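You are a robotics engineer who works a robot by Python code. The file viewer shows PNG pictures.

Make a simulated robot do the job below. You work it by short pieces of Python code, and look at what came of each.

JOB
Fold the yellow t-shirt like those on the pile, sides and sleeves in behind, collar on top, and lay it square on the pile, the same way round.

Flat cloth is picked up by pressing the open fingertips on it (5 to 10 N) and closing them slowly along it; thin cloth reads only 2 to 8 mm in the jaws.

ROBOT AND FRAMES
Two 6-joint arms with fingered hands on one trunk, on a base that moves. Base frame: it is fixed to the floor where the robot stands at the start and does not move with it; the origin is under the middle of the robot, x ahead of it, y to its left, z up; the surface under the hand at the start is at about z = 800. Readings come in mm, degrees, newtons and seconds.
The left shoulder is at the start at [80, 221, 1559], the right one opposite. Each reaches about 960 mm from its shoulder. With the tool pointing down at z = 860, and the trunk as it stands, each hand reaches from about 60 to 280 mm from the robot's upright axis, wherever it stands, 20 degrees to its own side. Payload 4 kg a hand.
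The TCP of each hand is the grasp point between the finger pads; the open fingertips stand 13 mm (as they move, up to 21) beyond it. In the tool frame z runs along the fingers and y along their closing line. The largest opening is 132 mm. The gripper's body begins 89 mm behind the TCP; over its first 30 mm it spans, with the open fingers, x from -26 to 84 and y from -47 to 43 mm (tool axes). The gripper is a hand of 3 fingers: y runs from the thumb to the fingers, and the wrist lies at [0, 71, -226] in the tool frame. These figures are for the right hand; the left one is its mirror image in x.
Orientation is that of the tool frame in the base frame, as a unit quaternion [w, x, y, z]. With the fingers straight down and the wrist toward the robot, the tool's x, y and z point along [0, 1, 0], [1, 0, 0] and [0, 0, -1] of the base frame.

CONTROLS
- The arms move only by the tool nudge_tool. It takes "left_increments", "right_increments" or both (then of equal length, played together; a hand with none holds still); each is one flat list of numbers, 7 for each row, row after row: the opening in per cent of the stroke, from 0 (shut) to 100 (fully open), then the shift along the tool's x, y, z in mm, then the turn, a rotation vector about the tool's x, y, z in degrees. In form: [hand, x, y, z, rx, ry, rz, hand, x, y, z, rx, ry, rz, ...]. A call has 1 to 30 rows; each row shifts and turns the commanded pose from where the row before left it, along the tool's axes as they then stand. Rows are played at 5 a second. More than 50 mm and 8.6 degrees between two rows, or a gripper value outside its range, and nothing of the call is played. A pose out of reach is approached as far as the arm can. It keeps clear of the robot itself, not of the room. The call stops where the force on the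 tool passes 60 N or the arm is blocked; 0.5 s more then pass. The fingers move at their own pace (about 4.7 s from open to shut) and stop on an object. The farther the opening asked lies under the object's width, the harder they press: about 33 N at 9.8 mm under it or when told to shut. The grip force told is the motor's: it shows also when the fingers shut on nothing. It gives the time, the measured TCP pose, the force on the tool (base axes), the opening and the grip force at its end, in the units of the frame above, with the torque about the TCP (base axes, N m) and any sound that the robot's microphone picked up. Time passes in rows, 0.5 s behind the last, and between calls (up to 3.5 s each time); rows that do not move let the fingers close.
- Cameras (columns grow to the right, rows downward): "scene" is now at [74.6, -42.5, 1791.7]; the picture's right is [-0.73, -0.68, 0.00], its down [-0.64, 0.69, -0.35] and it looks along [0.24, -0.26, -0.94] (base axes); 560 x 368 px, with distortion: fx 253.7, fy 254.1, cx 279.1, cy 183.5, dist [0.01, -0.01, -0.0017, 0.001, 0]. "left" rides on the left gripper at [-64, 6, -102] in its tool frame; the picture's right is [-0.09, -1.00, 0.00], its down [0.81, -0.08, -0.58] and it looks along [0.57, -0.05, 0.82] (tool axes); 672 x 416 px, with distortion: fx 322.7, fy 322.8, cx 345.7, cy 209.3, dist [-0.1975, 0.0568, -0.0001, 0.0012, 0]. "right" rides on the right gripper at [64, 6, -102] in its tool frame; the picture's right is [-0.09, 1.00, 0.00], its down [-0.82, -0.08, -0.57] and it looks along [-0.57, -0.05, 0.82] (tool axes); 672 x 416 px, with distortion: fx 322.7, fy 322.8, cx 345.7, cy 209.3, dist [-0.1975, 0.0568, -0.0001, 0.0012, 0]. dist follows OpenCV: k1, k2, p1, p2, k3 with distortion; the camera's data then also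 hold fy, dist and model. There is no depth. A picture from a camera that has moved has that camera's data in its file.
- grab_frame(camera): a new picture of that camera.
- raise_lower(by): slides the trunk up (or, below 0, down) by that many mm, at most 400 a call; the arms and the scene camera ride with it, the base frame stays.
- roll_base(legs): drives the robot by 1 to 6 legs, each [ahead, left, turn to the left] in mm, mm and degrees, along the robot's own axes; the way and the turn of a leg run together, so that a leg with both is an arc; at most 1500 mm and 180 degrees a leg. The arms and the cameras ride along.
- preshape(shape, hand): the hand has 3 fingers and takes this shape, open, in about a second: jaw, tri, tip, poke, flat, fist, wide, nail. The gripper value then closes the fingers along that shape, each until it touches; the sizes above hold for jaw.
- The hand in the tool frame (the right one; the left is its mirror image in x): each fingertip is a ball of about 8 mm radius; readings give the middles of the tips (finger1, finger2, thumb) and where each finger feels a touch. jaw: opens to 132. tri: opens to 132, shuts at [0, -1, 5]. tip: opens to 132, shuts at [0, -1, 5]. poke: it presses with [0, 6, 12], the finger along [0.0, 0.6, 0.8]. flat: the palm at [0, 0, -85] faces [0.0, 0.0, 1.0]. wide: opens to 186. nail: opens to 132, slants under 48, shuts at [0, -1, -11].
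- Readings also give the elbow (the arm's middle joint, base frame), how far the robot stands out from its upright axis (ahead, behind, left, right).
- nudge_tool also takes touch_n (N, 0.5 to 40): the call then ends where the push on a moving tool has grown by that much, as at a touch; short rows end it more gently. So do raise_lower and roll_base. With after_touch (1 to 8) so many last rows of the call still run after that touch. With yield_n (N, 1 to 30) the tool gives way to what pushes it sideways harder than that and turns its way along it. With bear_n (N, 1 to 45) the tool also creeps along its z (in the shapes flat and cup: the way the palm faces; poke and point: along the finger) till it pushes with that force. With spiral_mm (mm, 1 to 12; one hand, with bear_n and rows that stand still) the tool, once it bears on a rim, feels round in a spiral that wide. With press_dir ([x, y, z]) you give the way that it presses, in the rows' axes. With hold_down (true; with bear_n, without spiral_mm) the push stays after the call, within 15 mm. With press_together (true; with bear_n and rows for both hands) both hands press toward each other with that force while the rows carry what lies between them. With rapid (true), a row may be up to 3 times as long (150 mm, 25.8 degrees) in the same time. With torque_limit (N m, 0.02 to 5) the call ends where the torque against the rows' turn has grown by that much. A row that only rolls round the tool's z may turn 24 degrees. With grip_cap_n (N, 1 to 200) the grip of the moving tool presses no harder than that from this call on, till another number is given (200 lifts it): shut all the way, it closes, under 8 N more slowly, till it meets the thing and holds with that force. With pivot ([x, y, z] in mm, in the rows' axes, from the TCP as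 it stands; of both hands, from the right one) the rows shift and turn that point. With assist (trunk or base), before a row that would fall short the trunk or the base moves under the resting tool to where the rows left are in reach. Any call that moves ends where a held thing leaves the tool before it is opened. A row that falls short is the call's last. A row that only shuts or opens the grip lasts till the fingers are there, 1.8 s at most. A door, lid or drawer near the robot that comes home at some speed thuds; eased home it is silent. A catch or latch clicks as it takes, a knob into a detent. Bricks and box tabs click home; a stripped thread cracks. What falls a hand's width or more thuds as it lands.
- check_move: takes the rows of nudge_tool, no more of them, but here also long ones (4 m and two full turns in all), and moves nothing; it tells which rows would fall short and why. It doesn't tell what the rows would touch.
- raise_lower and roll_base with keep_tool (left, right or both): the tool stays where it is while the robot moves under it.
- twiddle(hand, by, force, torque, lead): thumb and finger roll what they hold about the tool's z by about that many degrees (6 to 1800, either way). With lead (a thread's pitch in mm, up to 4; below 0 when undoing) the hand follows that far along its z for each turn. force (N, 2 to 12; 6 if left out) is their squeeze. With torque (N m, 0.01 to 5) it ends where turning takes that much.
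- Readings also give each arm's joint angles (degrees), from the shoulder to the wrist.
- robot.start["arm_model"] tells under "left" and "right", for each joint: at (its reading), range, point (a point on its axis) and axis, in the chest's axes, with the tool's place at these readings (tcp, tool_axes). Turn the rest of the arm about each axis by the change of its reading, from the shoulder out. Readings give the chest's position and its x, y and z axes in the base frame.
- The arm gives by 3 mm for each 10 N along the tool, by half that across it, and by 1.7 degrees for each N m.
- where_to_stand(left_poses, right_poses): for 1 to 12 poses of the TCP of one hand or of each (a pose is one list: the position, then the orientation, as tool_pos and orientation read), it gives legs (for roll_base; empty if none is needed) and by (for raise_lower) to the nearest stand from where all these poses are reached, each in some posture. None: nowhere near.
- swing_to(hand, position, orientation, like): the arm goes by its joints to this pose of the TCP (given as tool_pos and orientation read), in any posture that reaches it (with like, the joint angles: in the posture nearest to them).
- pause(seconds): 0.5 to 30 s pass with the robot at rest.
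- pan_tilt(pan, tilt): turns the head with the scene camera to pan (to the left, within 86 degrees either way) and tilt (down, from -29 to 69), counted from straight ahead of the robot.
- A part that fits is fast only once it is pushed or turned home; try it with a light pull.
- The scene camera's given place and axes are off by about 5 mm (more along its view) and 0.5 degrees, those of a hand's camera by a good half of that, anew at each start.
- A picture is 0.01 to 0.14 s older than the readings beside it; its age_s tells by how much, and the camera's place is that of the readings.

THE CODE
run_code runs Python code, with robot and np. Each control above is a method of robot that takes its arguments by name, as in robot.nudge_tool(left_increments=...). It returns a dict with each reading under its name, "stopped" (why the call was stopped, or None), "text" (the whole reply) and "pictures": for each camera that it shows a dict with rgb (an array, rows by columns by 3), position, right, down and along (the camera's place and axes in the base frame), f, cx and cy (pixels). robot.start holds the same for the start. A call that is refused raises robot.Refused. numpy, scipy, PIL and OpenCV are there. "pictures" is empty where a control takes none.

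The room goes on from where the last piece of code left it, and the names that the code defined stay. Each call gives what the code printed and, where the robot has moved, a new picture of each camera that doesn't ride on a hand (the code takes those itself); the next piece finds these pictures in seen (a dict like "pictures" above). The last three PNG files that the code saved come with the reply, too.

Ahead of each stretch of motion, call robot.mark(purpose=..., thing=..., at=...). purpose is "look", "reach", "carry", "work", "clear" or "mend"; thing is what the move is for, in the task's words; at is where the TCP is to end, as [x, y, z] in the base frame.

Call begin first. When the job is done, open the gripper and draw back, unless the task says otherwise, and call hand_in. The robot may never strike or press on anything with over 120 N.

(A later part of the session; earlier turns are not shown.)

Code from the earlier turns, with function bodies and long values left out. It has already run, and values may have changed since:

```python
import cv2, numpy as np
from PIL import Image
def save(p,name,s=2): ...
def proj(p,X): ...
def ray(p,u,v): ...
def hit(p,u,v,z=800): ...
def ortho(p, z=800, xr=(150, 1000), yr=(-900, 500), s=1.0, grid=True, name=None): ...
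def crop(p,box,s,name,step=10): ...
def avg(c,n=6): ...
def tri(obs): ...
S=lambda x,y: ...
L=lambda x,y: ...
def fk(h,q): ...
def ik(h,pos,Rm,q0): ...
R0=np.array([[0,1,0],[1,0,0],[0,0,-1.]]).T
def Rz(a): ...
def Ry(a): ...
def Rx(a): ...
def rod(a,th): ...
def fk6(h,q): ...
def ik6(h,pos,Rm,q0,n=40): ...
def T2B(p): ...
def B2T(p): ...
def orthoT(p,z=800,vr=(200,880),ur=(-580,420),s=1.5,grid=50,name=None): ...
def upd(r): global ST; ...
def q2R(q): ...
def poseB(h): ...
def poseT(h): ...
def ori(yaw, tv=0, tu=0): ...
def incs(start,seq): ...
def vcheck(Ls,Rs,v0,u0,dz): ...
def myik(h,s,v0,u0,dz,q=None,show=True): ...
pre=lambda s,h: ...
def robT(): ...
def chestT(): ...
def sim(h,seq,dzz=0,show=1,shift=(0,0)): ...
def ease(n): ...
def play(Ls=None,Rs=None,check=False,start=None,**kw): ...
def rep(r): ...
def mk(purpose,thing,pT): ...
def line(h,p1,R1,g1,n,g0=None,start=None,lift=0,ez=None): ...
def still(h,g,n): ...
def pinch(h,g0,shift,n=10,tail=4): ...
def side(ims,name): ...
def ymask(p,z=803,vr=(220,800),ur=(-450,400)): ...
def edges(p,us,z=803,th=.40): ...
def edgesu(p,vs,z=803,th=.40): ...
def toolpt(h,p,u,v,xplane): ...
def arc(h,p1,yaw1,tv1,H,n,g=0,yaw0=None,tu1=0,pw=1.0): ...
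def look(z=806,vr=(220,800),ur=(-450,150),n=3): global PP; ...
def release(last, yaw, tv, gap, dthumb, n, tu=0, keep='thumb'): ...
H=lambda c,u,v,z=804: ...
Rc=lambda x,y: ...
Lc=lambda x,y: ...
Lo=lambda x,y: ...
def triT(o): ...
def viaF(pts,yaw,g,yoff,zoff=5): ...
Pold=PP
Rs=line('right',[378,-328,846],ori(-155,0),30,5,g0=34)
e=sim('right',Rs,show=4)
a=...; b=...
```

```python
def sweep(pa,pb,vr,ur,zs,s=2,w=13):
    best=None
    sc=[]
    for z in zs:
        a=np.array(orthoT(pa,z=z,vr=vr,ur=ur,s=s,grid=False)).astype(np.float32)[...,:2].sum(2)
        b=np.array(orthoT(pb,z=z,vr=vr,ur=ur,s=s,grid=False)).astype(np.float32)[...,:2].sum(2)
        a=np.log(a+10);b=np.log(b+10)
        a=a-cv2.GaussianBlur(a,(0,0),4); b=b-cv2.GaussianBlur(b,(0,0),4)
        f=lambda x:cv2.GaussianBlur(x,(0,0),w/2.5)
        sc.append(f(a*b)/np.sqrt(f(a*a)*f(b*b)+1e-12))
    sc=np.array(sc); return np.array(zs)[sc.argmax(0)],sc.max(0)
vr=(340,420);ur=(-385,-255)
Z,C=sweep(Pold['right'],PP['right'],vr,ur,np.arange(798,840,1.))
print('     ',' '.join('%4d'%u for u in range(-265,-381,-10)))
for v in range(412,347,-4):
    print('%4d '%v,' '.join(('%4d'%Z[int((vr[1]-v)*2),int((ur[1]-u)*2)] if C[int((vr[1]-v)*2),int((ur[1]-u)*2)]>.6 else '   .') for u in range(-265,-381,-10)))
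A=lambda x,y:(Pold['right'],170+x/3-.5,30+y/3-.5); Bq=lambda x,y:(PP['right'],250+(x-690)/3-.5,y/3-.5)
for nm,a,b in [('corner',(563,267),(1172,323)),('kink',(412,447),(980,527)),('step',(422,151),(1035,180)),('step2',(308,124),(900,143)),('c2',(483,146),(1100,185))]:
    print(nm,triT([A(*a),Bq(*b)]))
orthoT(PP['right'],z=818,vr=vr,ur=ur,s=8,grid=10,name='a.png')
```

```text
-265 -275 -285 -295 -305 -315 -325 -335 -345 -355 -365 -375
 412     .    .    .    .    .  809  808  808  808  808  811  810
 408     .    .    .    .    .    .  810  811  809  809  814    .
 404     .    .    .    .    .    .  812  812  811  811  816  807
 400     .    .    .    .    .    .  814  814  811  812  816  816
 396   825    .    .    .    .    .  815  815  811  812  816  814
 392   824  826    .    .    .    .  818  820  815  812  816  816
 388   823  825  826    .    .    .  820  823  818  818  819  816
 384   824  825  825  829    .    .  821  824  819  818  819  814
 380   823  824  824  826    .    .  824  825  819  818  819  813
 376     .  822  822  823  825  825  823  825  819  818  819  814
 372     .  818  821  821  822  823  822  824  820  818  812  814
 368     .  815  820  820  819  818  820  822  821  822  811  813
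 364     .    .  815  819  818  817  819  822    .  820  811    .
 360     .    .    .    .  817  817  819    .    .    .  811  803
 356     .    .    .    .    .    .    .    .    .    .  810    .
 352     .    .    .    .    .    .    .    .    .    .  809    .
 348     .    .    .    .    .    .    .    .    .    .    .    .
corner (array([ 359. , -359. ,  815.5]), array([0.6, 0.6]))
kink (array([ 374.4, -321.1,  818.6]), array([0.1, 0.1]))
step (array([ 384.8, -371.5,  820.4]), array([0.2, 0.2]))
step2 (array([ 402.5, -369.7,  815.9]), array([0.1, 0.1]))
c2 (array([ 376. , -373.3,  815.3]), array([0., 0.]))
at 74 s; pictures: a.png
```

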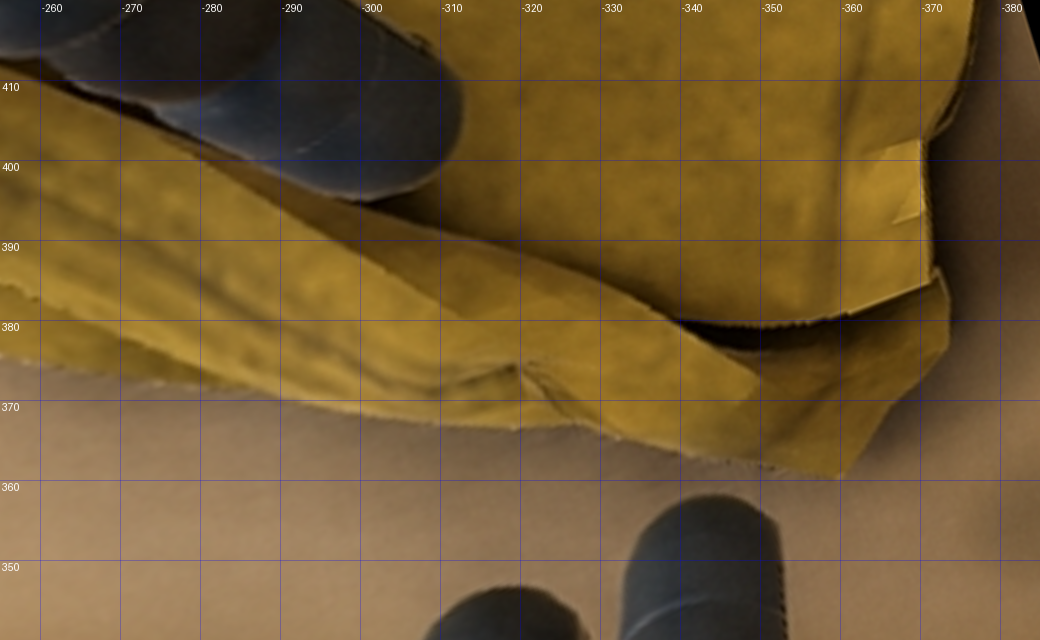

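```python
def orit(yaw,t):   # lean the wrist toward the fingers' side by t (about tool x)
    return Rz(yaw)@Ry(t)@R0
def viaF2(pts,g,yoff,zoff=5):
    out=[]
    for (v,u,z,yaw,t) in pts:
        R=orit(yaw,t); out.append((np.array([v,u,z])-R@np.array([0,yoff,zoff]),R,g))
    return out
pts=[(350,-341,840,-157,5),(347,-343,836,-159,12),(344,-345,829,-161,19),(342,-346,821,-164,26),(342,-347,814,-166,31),(345,-347,811,-167,33),(351,-347,810.3,-167,33),(358,-346,810.3,-167,33),(363,-346,810.3,-167,33),(366,-346,810.5,-167,33)]
Rs=viaF2(pts,18,20)
print(Rs[-1][1]@np.array([0,0,-1]), Rs[-1][0]+Rs[-1][1]@np.array([0,-20,4]))
e=sim('right',Rs,show=3)
if e<1:
    mk("mend","yellow t-shirt, near hem corner",Rs[-1][0])
    r=play(None,Rs); look()
```

```text
[-0.53067997 -0.12251713  0.83867057] [ 398.15633985 -338.57612398  833.12423197]
right 0 [ 368. -333.  847.] [-11. -14. 133.   8. -75. 170.] 0.0
right 3 [ 357. -342.  834.] [-11. -31. 134.   7. -38. 172.] 2.5
right 4 [ 356. -343.  829.] [-12. -34. 132.   3. -27. 172.] 18.0
right 5 [ 359. -344.  826.] [-13. -35. 131.  -0. -24. 172.] 31.4
right 6 [ 365. -344.  825.] [-13. -34. 131.   1. -24. 172.] 27.4
right 7 [ 372. -343.  825.] [-12. -33. 130.   1. -25. 172.] 26.0
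right 8 [ 377. -343.  825.] [-12. -32. 130.   2. -25. 172.] 23.2
right 9 [ 380. -343.  826.] [-12. -31. 129.   2. -25. 172.] 21.7
at 74 s; pictures: none, as the robot has not moved
```

```python
pts=[(350,-341,840,-156,5),(347,-343,836,-157,12),(344,-345,829,-158,19),(342,-346,821,-159,26),(342,-347,814,-160,31),(345,-347,811,-160,33),(351,-347,810.3,-160,33),(358,-346,810.3,-160,33),(363,-345,810.3,-160,33),(366,-344,810.5,-160,33)]
Rs=viaF2(pts,18,20)
e=sim('right',Rs,show=3)
if e<1:
    mk("mend","yellow t-shirt, near hem corner",Rs[-1][0])
    r=play(None,Rs); look()
```

```text
right 0 [ 368. -333.  847.] [-11. -13. 133.   9. -75. 169.] 0.0
right 3 [ 357. -340.  834.] [ -7. -31. 134.  20. -40. 159.] 0.1
right 6 [ 364. -342.  825.] [ -6. -33. 130.  30. -28. 149.] 0.1
right 9 [ 379. -339.  826.] [ -6. -31. 129.  28. -29. 151.] 0.0
t 76.8 stopped: None
left [592.1 -46.7 835.8] F [0.  0.  0.3] gap 34.5 grip 0.1 tips [[-12.2, 26.5, 4.7], [12.6, 25.7, 5.2], [-0.3, -27.3, 4.0]] q [-4.5, 17.5, 0.0, 95.0, 12.9, -68.8, 159.6]
right [ 379.2 -339.1  825.6] F [-1.8  0.  -0.2] gap 24.8 grip 0.1 tips [[12.5, 19.2, 4.7], [-12.6, 18.9, 4.4], [0.2, -20.2, 4.6]] q [-6.5, -31.0, 0.0, 129.6, 27.7, -29.1, 151.7]
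  > right joints allow a turn about the tool's z of: [0.0, -120.0]
at 77 s; pictures: scene, a.png, b.png, c.png
```

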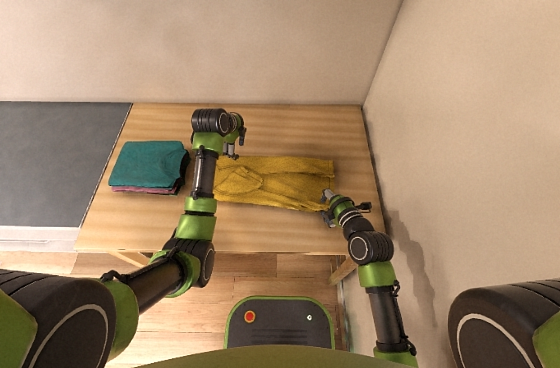

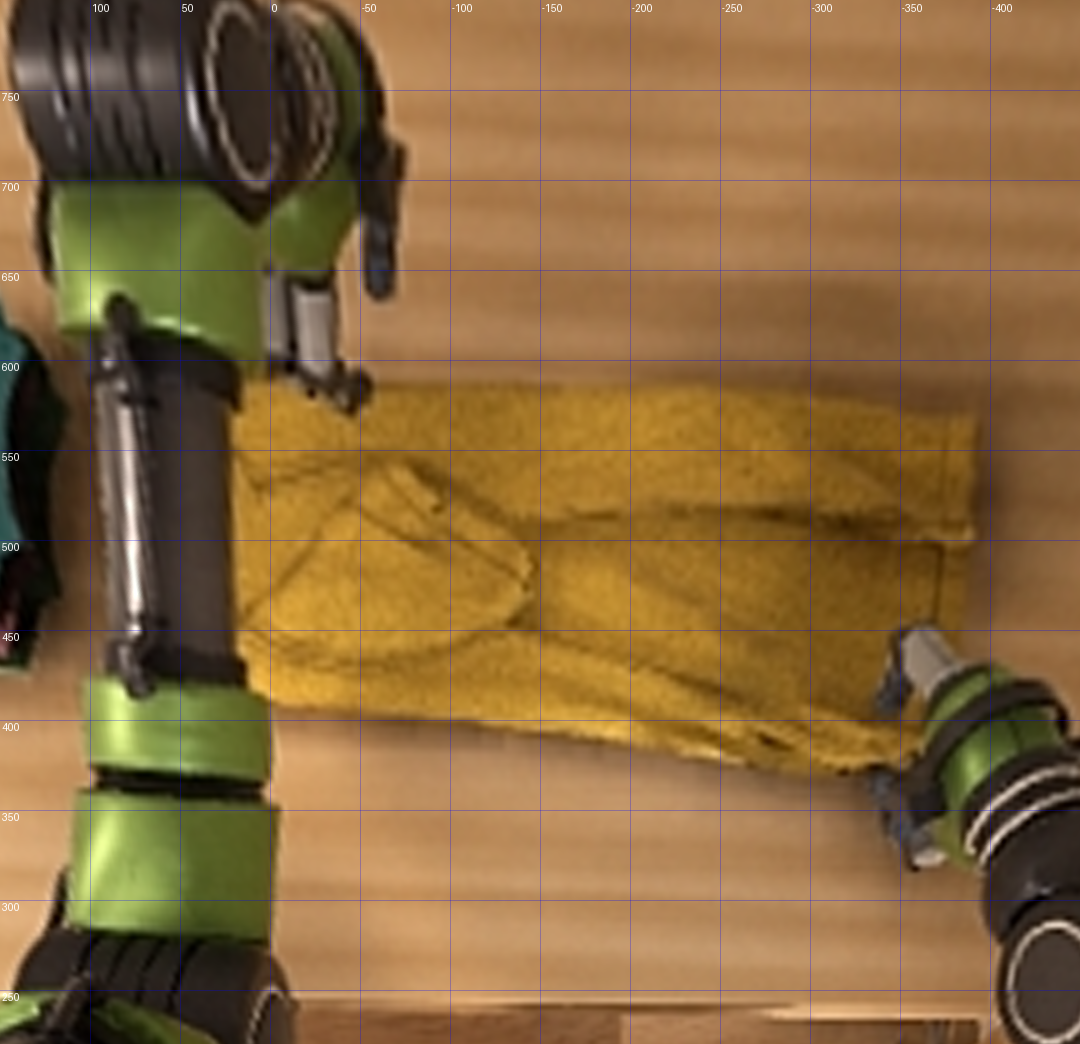

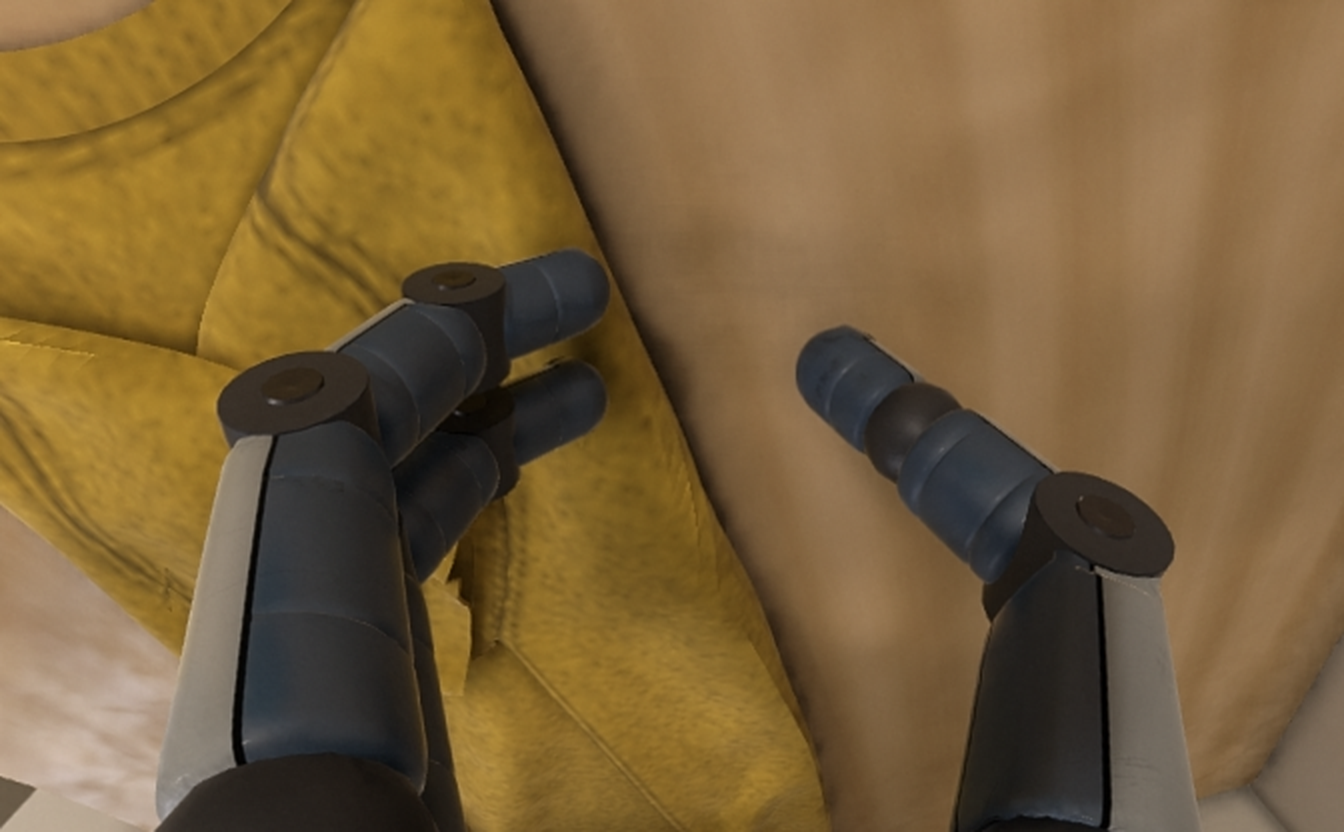

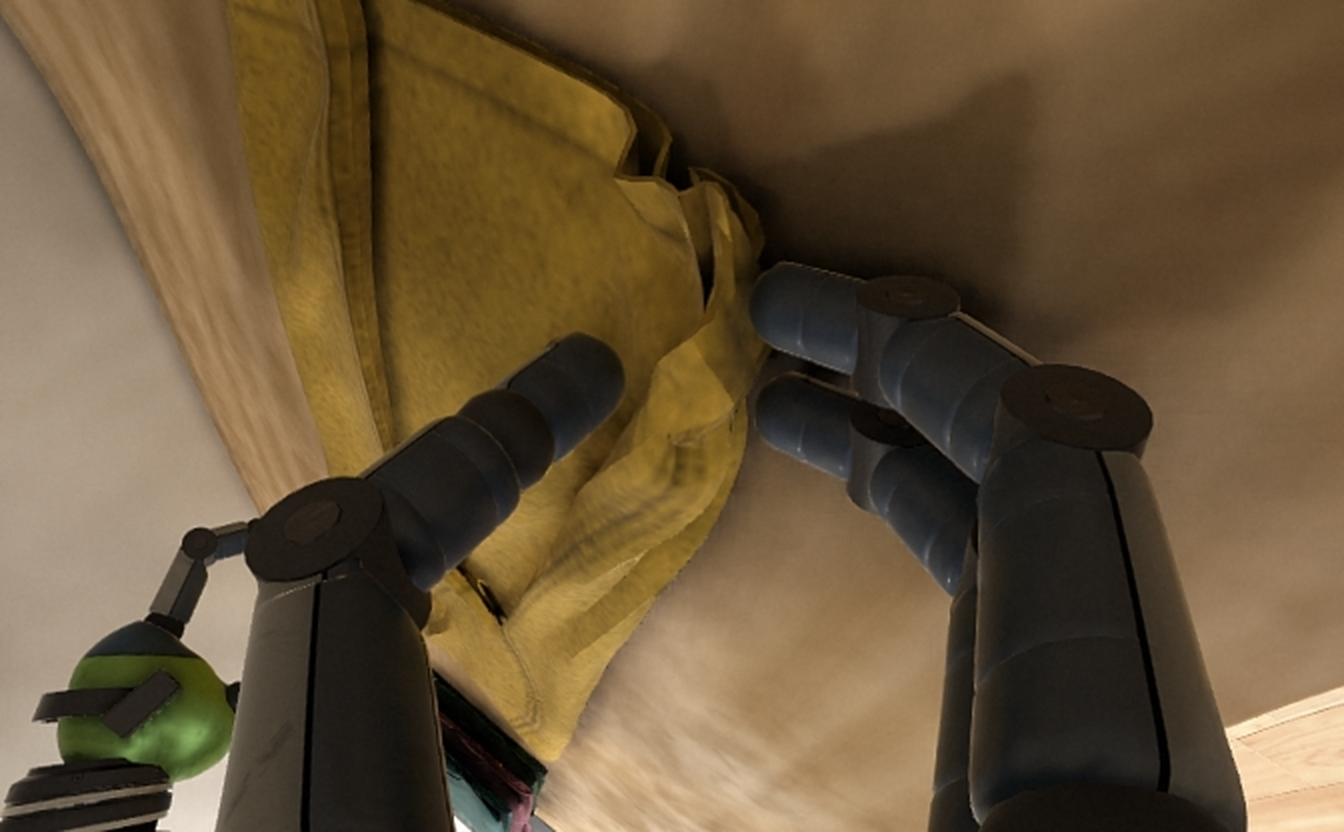

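```python
R=orit(-160,30); f0=np.array([366,-344,810.5]); Rs=[]
for i in range(1,8):
    s=i/7; f=f0+np.array([6,3,8.5])*min(1,s*1.4); Rs.append((f-R@np.array([0,19.5-12.5*s,4.5-1.5*s]),R,18*(1-s)))
Rs+=[Rs[-1]]*3
e=sim('right',Rs,show=3)
if e<1:
    r=play(None,Rs); look()
```

```text
right 0 [ 380. -339.  825.] [ -7. -29. 130.  23. -33. 156.] 0.0
right 3 [ 379. -339.  827.] [ -7. -29. 130.  22. -33. 157.] 0.0
right 6 [ 376. -339.  825.] [ -7. -30. 130.  23. -33. 156.] 0.0
right 9 [ 376. -339.  825.] [ -7. -30. 130.  23. -33. 156.] 0.0
t 79.5 stopped: None
left [592.  -46.7 835.8] F [-0.2 -0.1  0. ] gap 34.5 grip 0.1 tips [[-12.2, 26.5, 4.7], [12.6, 25.7, 5.2], [-0.3, -27.3, 4.0]] q [-4.5, 17.5, 0.0, 95.0, 12.9, -68.8, 159.6]
right [ 376.2 -340.   825.5] F [-1.2  0.6 -0.5] gap 9.8 grip 33.2 tips [[12.5, 7.1, 2.9], [-12.0, 8.1, 3.4], [0.5, -4.4, 0.4]] q [-7.3, -30.4, 0.0, 130.6, 22.6, -32.2, 155.9]
  > left_mean force: [-0.26, 0.03, 0.08]
  > right_mean force: [-0.93, 0.88, -0.31]
  > right joints allow a turn about the tool's z of: [0.0, -120.0]
at 80 s; pictures: scene, a.png, b.png, c.png
```

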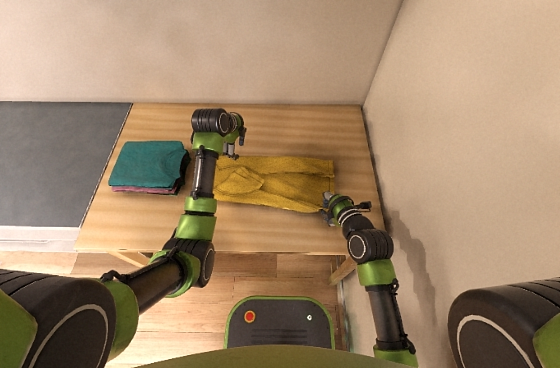

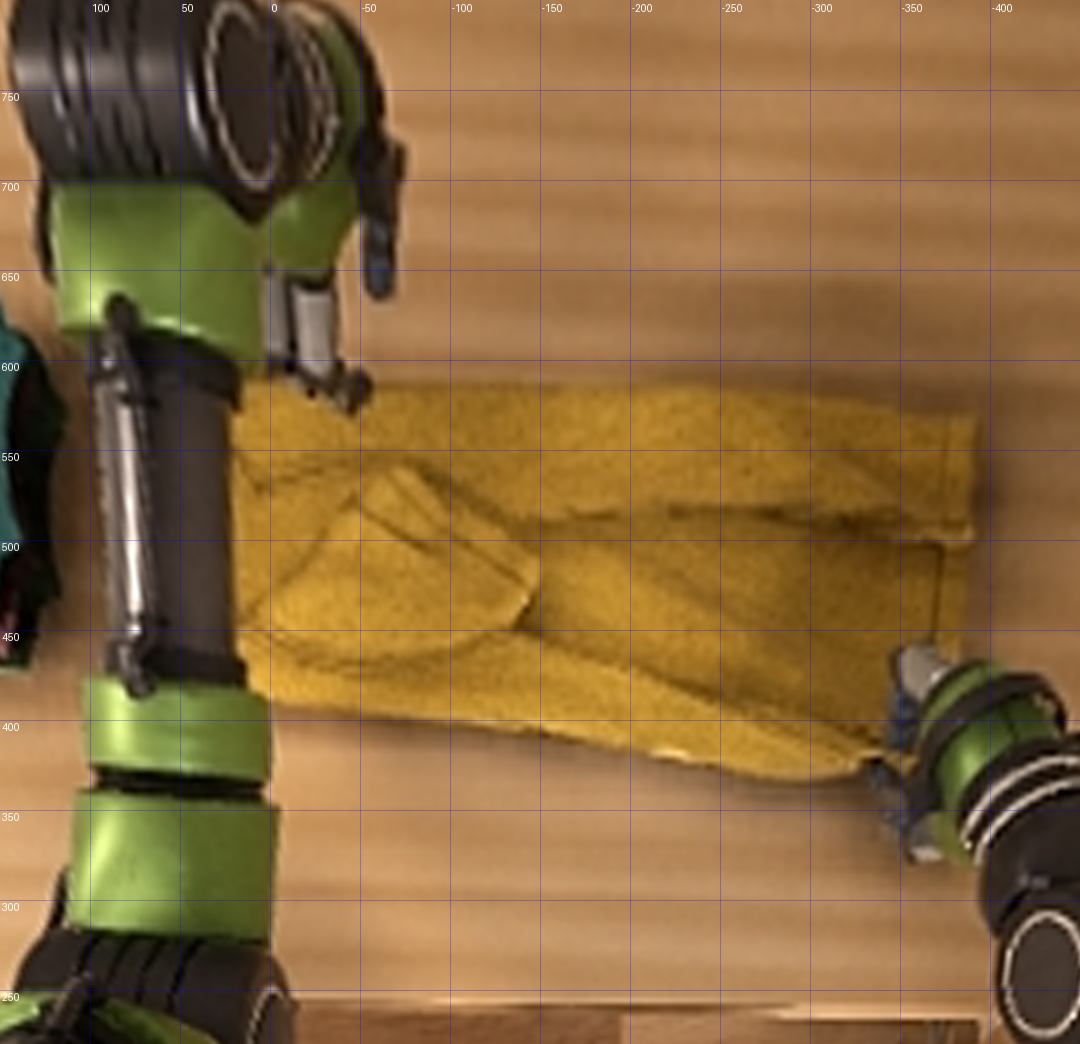

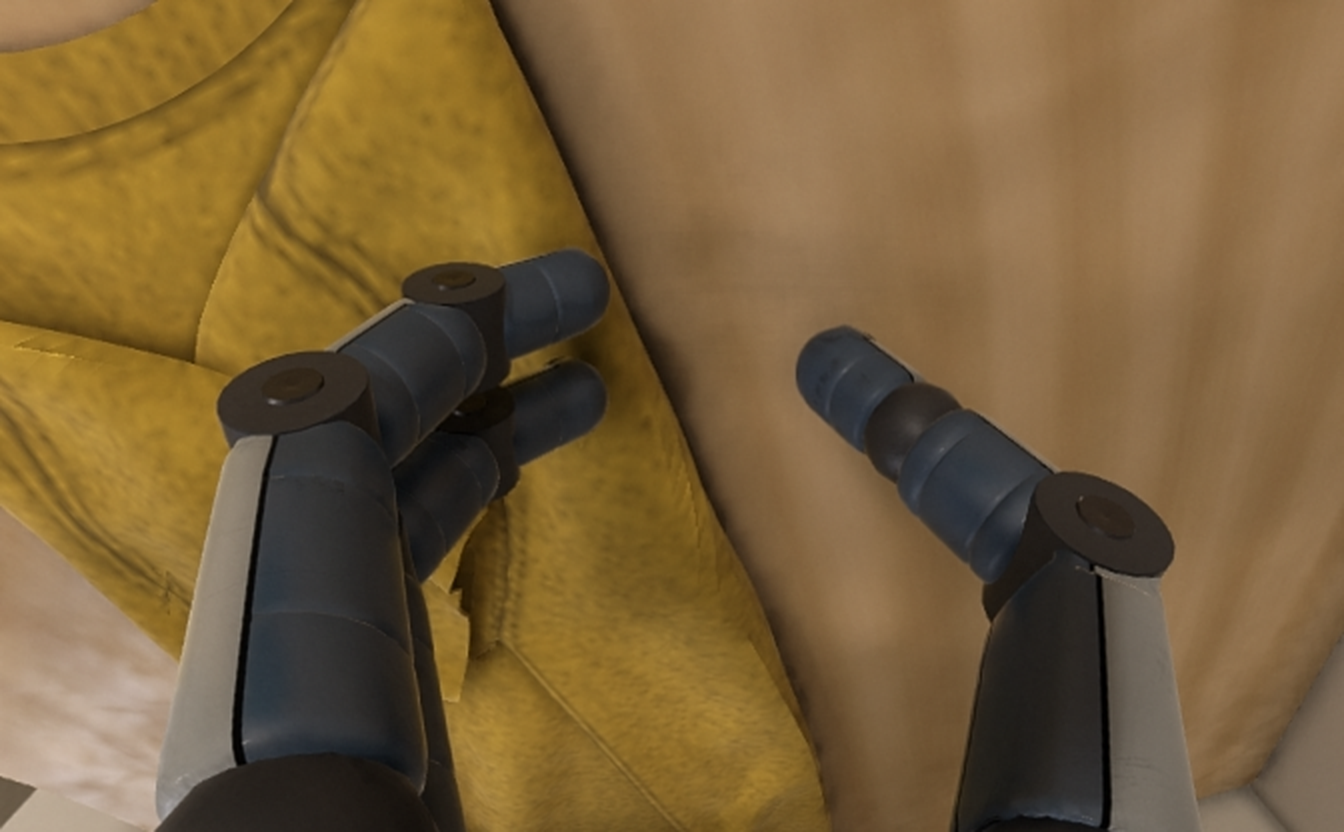

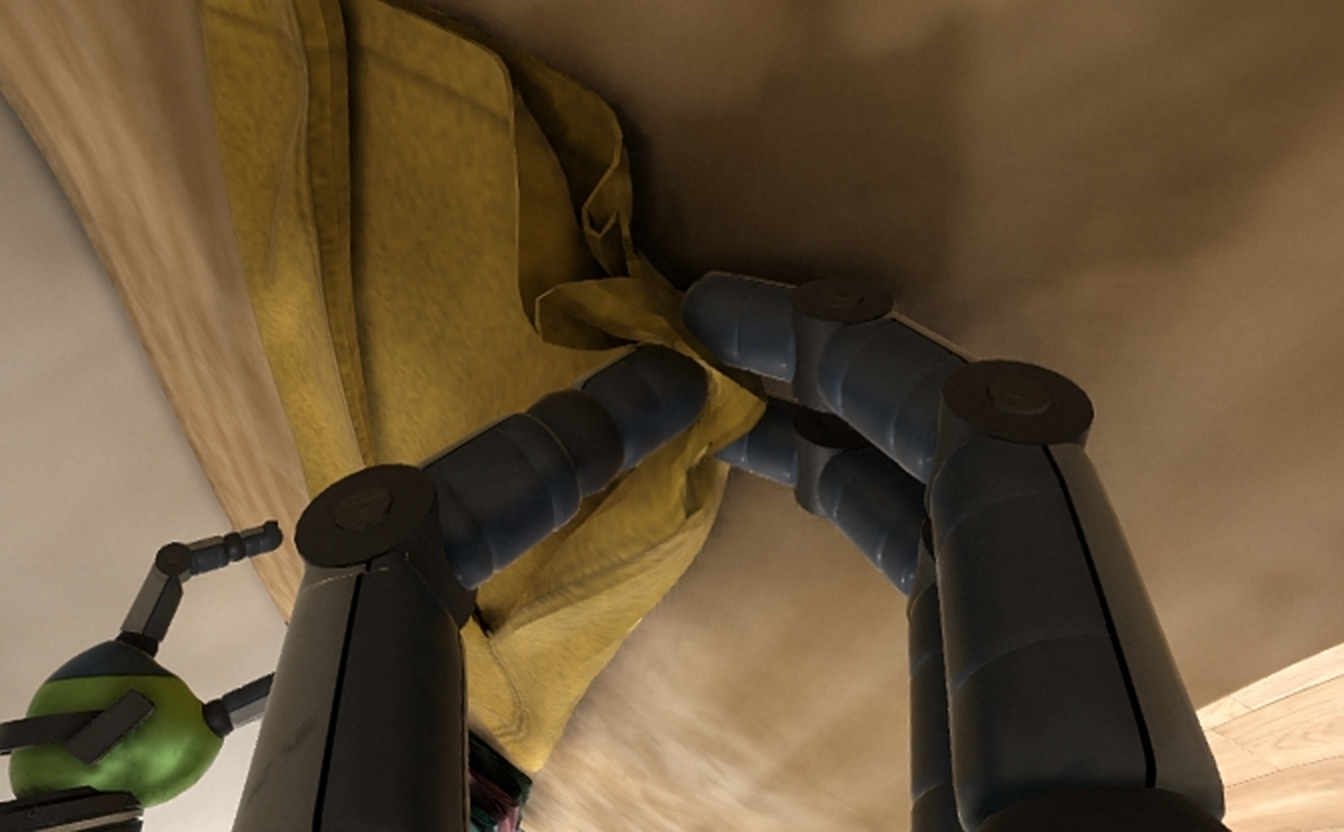

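```python
Rs=line('right',[392,-343,856],ori(-156,4),0,8)
e=sim('right',Rs,show=3)
if e<1:
    r=play(None,Rs); look()
```

```text
right 0 [ 377. -340.  828.] [ -7. -28. 131.  21. -37. 158.] 0.0
right 3 [ 384. -342.  841.] [ -8. -17. 132.  13. -63. 165.] 0.0
right 6 [ 391. -343.  854.] [ -9.  -5. 128.  10. -85. 168.] 0.0
right 7 [ 392. -343.  856.] [ -9.  -3. 126.  10. -88. 168.] 0.0
t 81.6 stopped: None
left [592.1 -46.6 835.6] F [-0.3  0.1  0.2] gap 34.5 grip 0.1 tips [[-12.2, 26.5, 4.7], [12.6, 25.7, 5.2], [-0.3, -27.3, 4.0]] q [-4.5, 17.4, 0.0, 95.2, 12.9, -68.9, 159.6]
right [ 392.  -342.5  856.5] F [-0.1  0.6  0. ] gap 9.5 grip 33.2 tips [[12.5, 7.1, 2.9], [-11.2, 6.5, 3.0], [-0.3, -5.6, -0.9]] q [-9.4, -3.4, 0.0, 127.3, 9.6, -88.8, 169.1]
  > right joints allow a turn about the tool's z of: [0.0, -60.0]
at 82 s; pictures: scene, a.png, b.png, c.png
```

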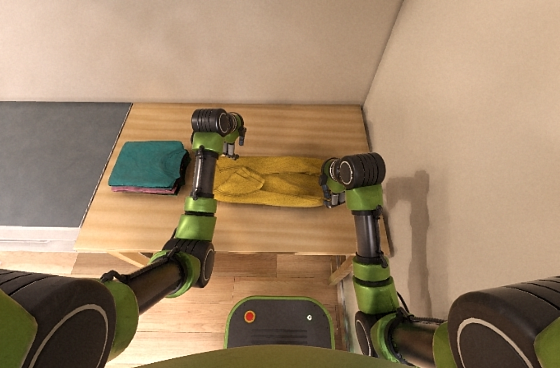

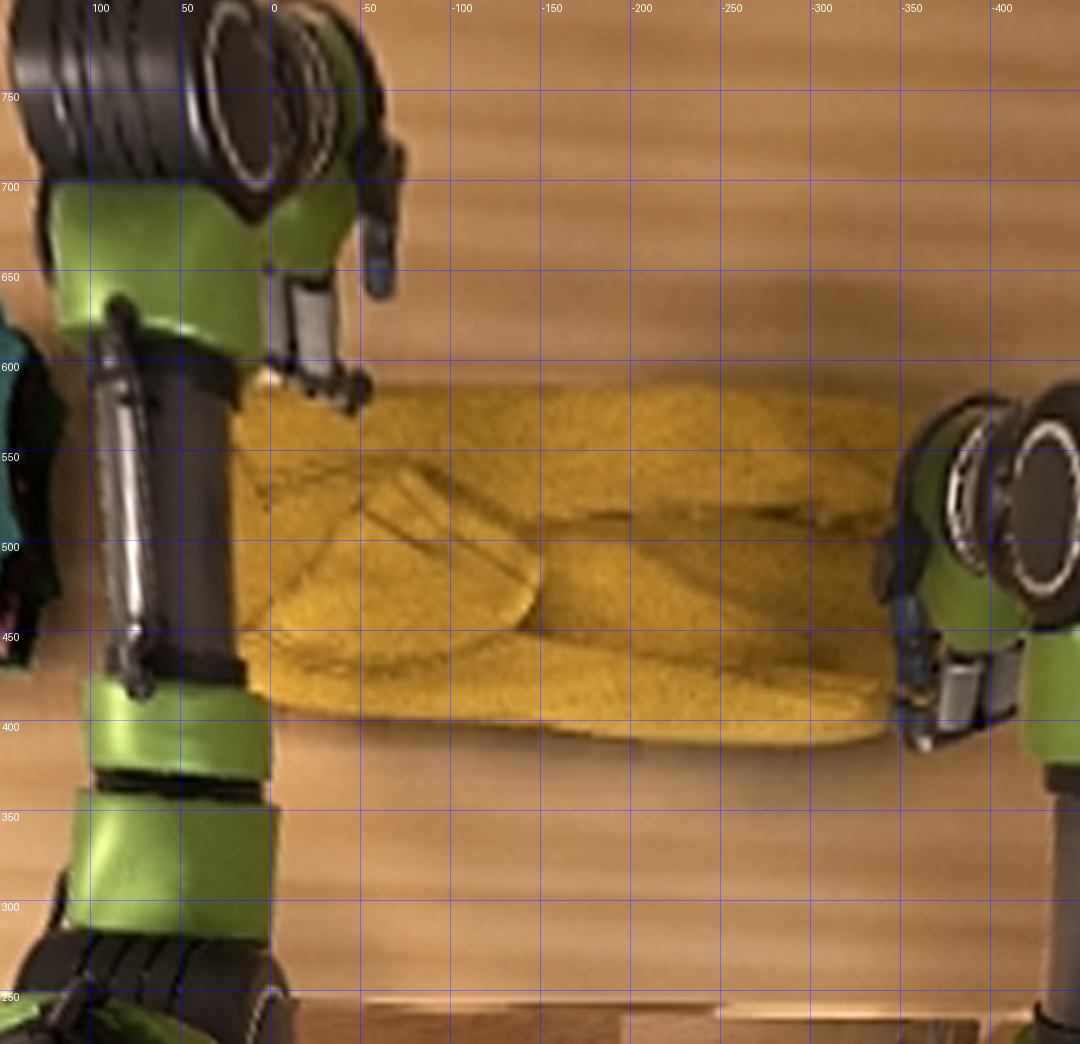

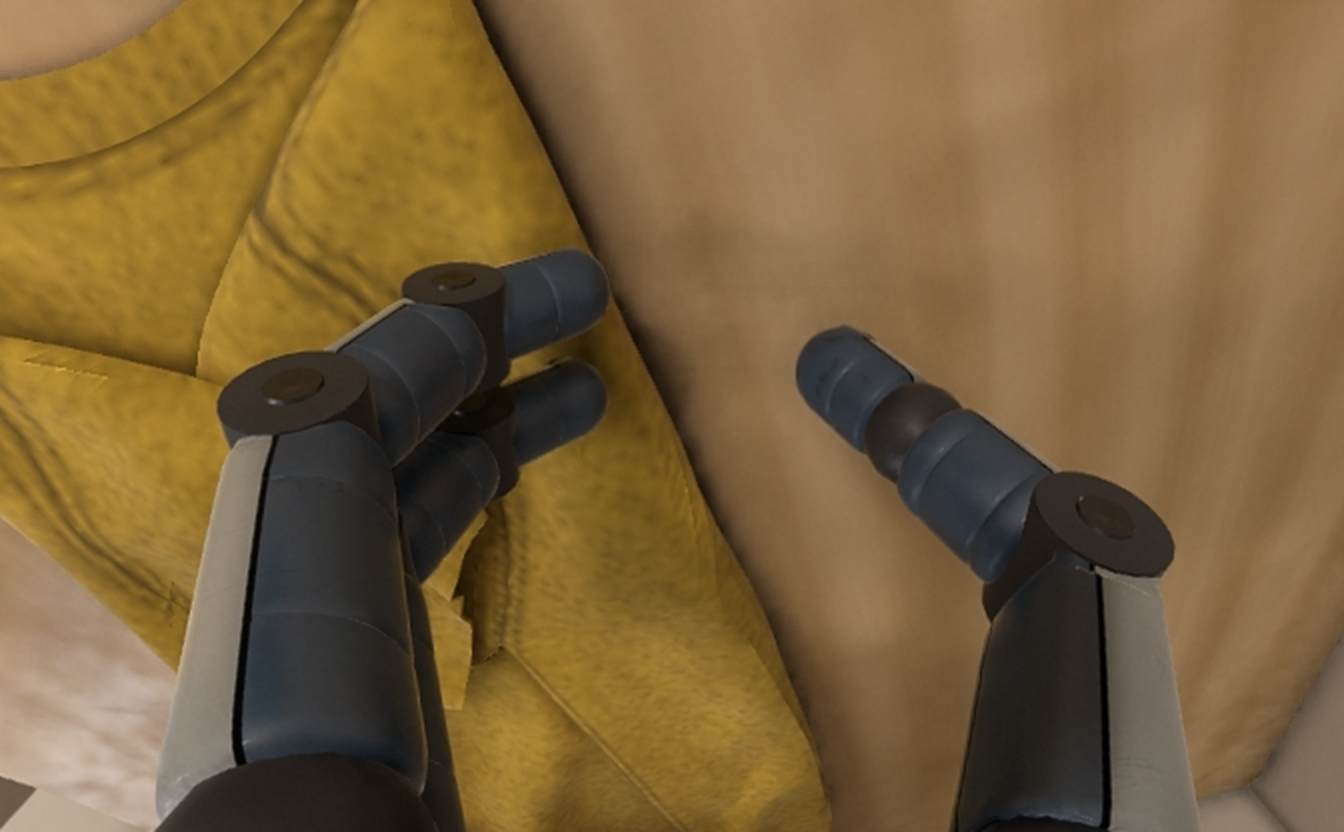

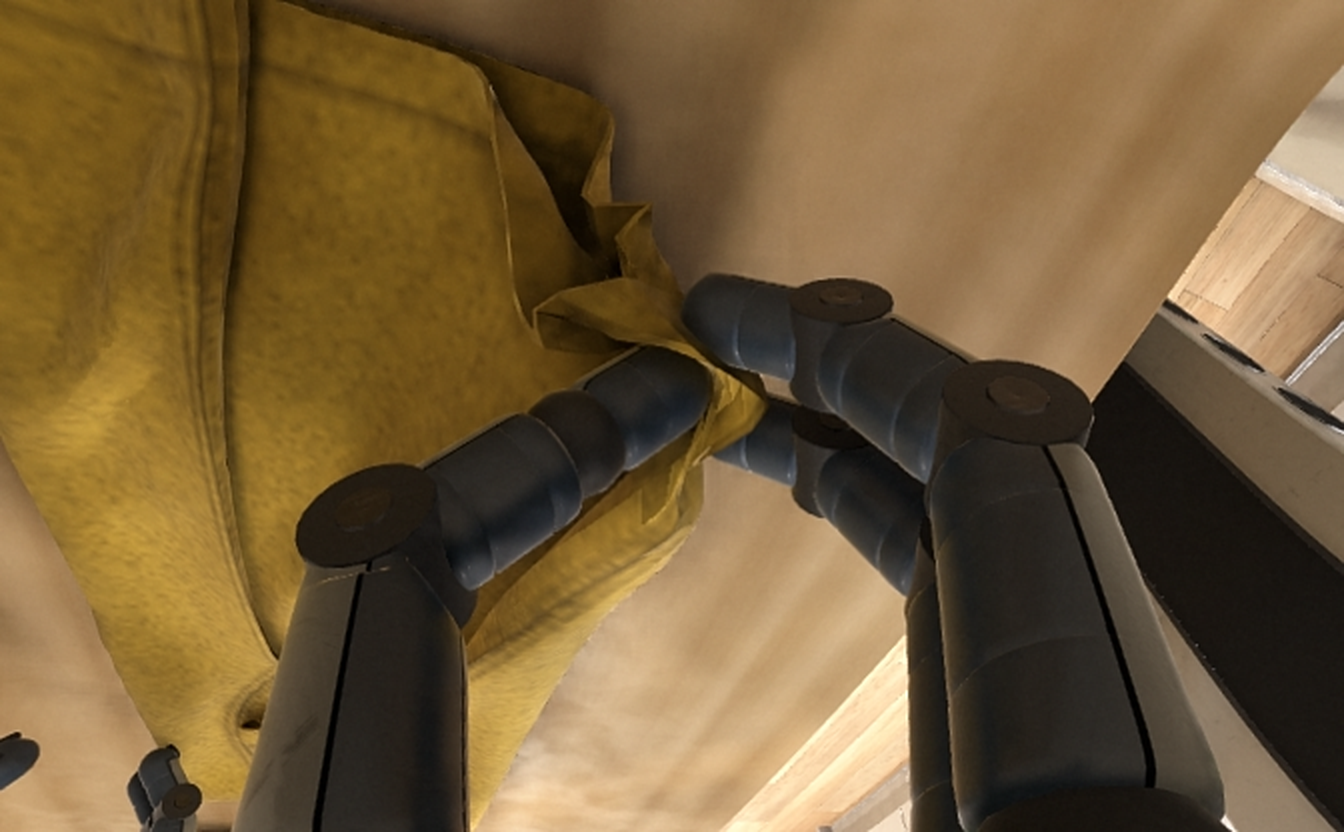

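```python
print('front foot',H('right',605,105,803),'back foot',H('right',480,68,805),'far flap edge',H('right',248,5,810))
orthoT(PP['right'],z=806,vr=(340,600),ur=(-420,-100),s=3,grid=20,name='a.png')
edges(PP['scene'],[-20,-80,-150,-200,-250,-300,-330],z=808)
```

```text
front foot [ 418.8 -376.9  803. ] back foot [ 447.4 -377.8  805. ] far flap edge [ 496.9 -379.6  810. ]
u -20 runs [np.int64(798), np.int64(784), np.int64(781), np.int64(722), np.int64(718), np.int64(709), np.int64(705), np.int64(695), np.int64(683), np.int64(678), np.int64(651), np.int64(645), np.int64(638), np.int64(582), np.int64(399), np.int64(226), np.int64(225)]
u -80 runs [np.int64(586), np.int64(393), np.int64(236)]
u -150 runs [np.int64(586), np.int64(389), np.int64(242), np.int64(238), np.int64(236), np.int64(230), np.int64(221)]
u -200 runs [np.int64(589), np.int64(393), np.int64(390), np.int64(385), np.int64(242), np.int64(237)]
u -250 runs [np.int64(593), np.int64(382)]
u -300 runs [np.int64(641), np.int64(617), np.int64(595), np.int64(390), np.int64(386), np.int64(380), np.int64(233), np.int64(230)]
u -330 runs [np.int64(638), np.int64(610), np.int64(592), np.int64(393), np.int64(390), np.int64(384), np.int64(233), np.int64(229)]
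at 82 s; pictures: a.png
```

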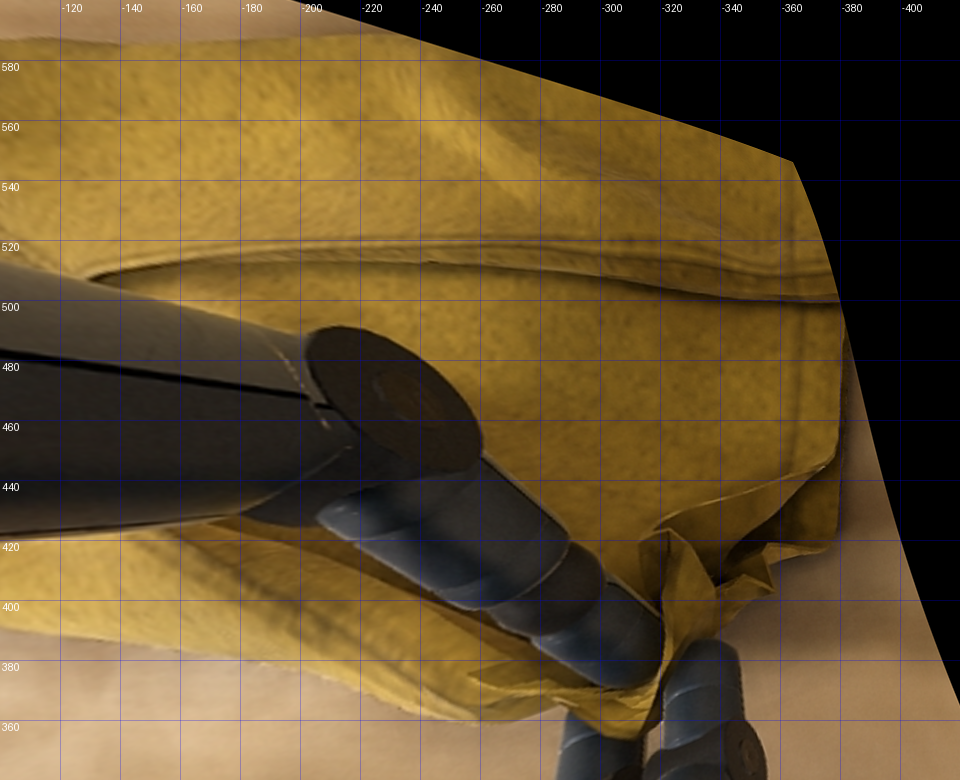

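```python
pts=[(386,-346,850,6),(382,-349,843,8),(385,-351,841,11),(394,-352,843,14),(406,-353,842,18),(418,-353,839,22),(427,-353,834,26),(432,-353,830,28)]
Rs=[(np.array(p[:3],float),ori(-155,p[3]),0) for p in pts]
e=sim('right',Rs,show=3)
if e<1:
    mk("work","yellow t-shirt, lay near side down",Rs[-1][0])
    r=play(None,Rs); look()
```

```text
right 0 [ 386. -346.  850.] [ -8.  -3. 126.  11. -90. 167.] 0.0
right 3 [ 394. -352.  843.] [ -6.   2. 119.  13. -96. 168.] 0.0
right 6 [ 427. -353.  834.] [  -5.   13.  103.   15. -103.  169.] 0.0
right 7 [ 432. -353.  830.] [  -5.   15.  100.   15. -103.  169.] 0.0
t 83.8 stopped: None
left [592.2 -46.6 835.7] F [-0.1 -0.  -0.2] gap 34.5 grip 0.1 tips [[-12.2, 26.5, 4.7], [12.6, 25.7, 5.2], [-0.3, -27.3, 4.0]] q [-4.5, 17.4, 0.0, 95.3, 12.9, -68.9, 159.7]
right [ 432.  -352.8  829.4] F [0.9 0.2 1.1] gap 9.5 grip 33.6 tips [[12.5, 7.1, 2.9], [-11.2, 6.5, 3.0], [-0.3, -5.6, -0.9]] q [-4.9, 14.1, 0.0, 100.8, 15.7, -103.6, 169.2]
  > right joints allow a turn about the tool's z of: [0.0, -40.0]
at 84 s; pictures: scene, a.png, b.png, c.png
```

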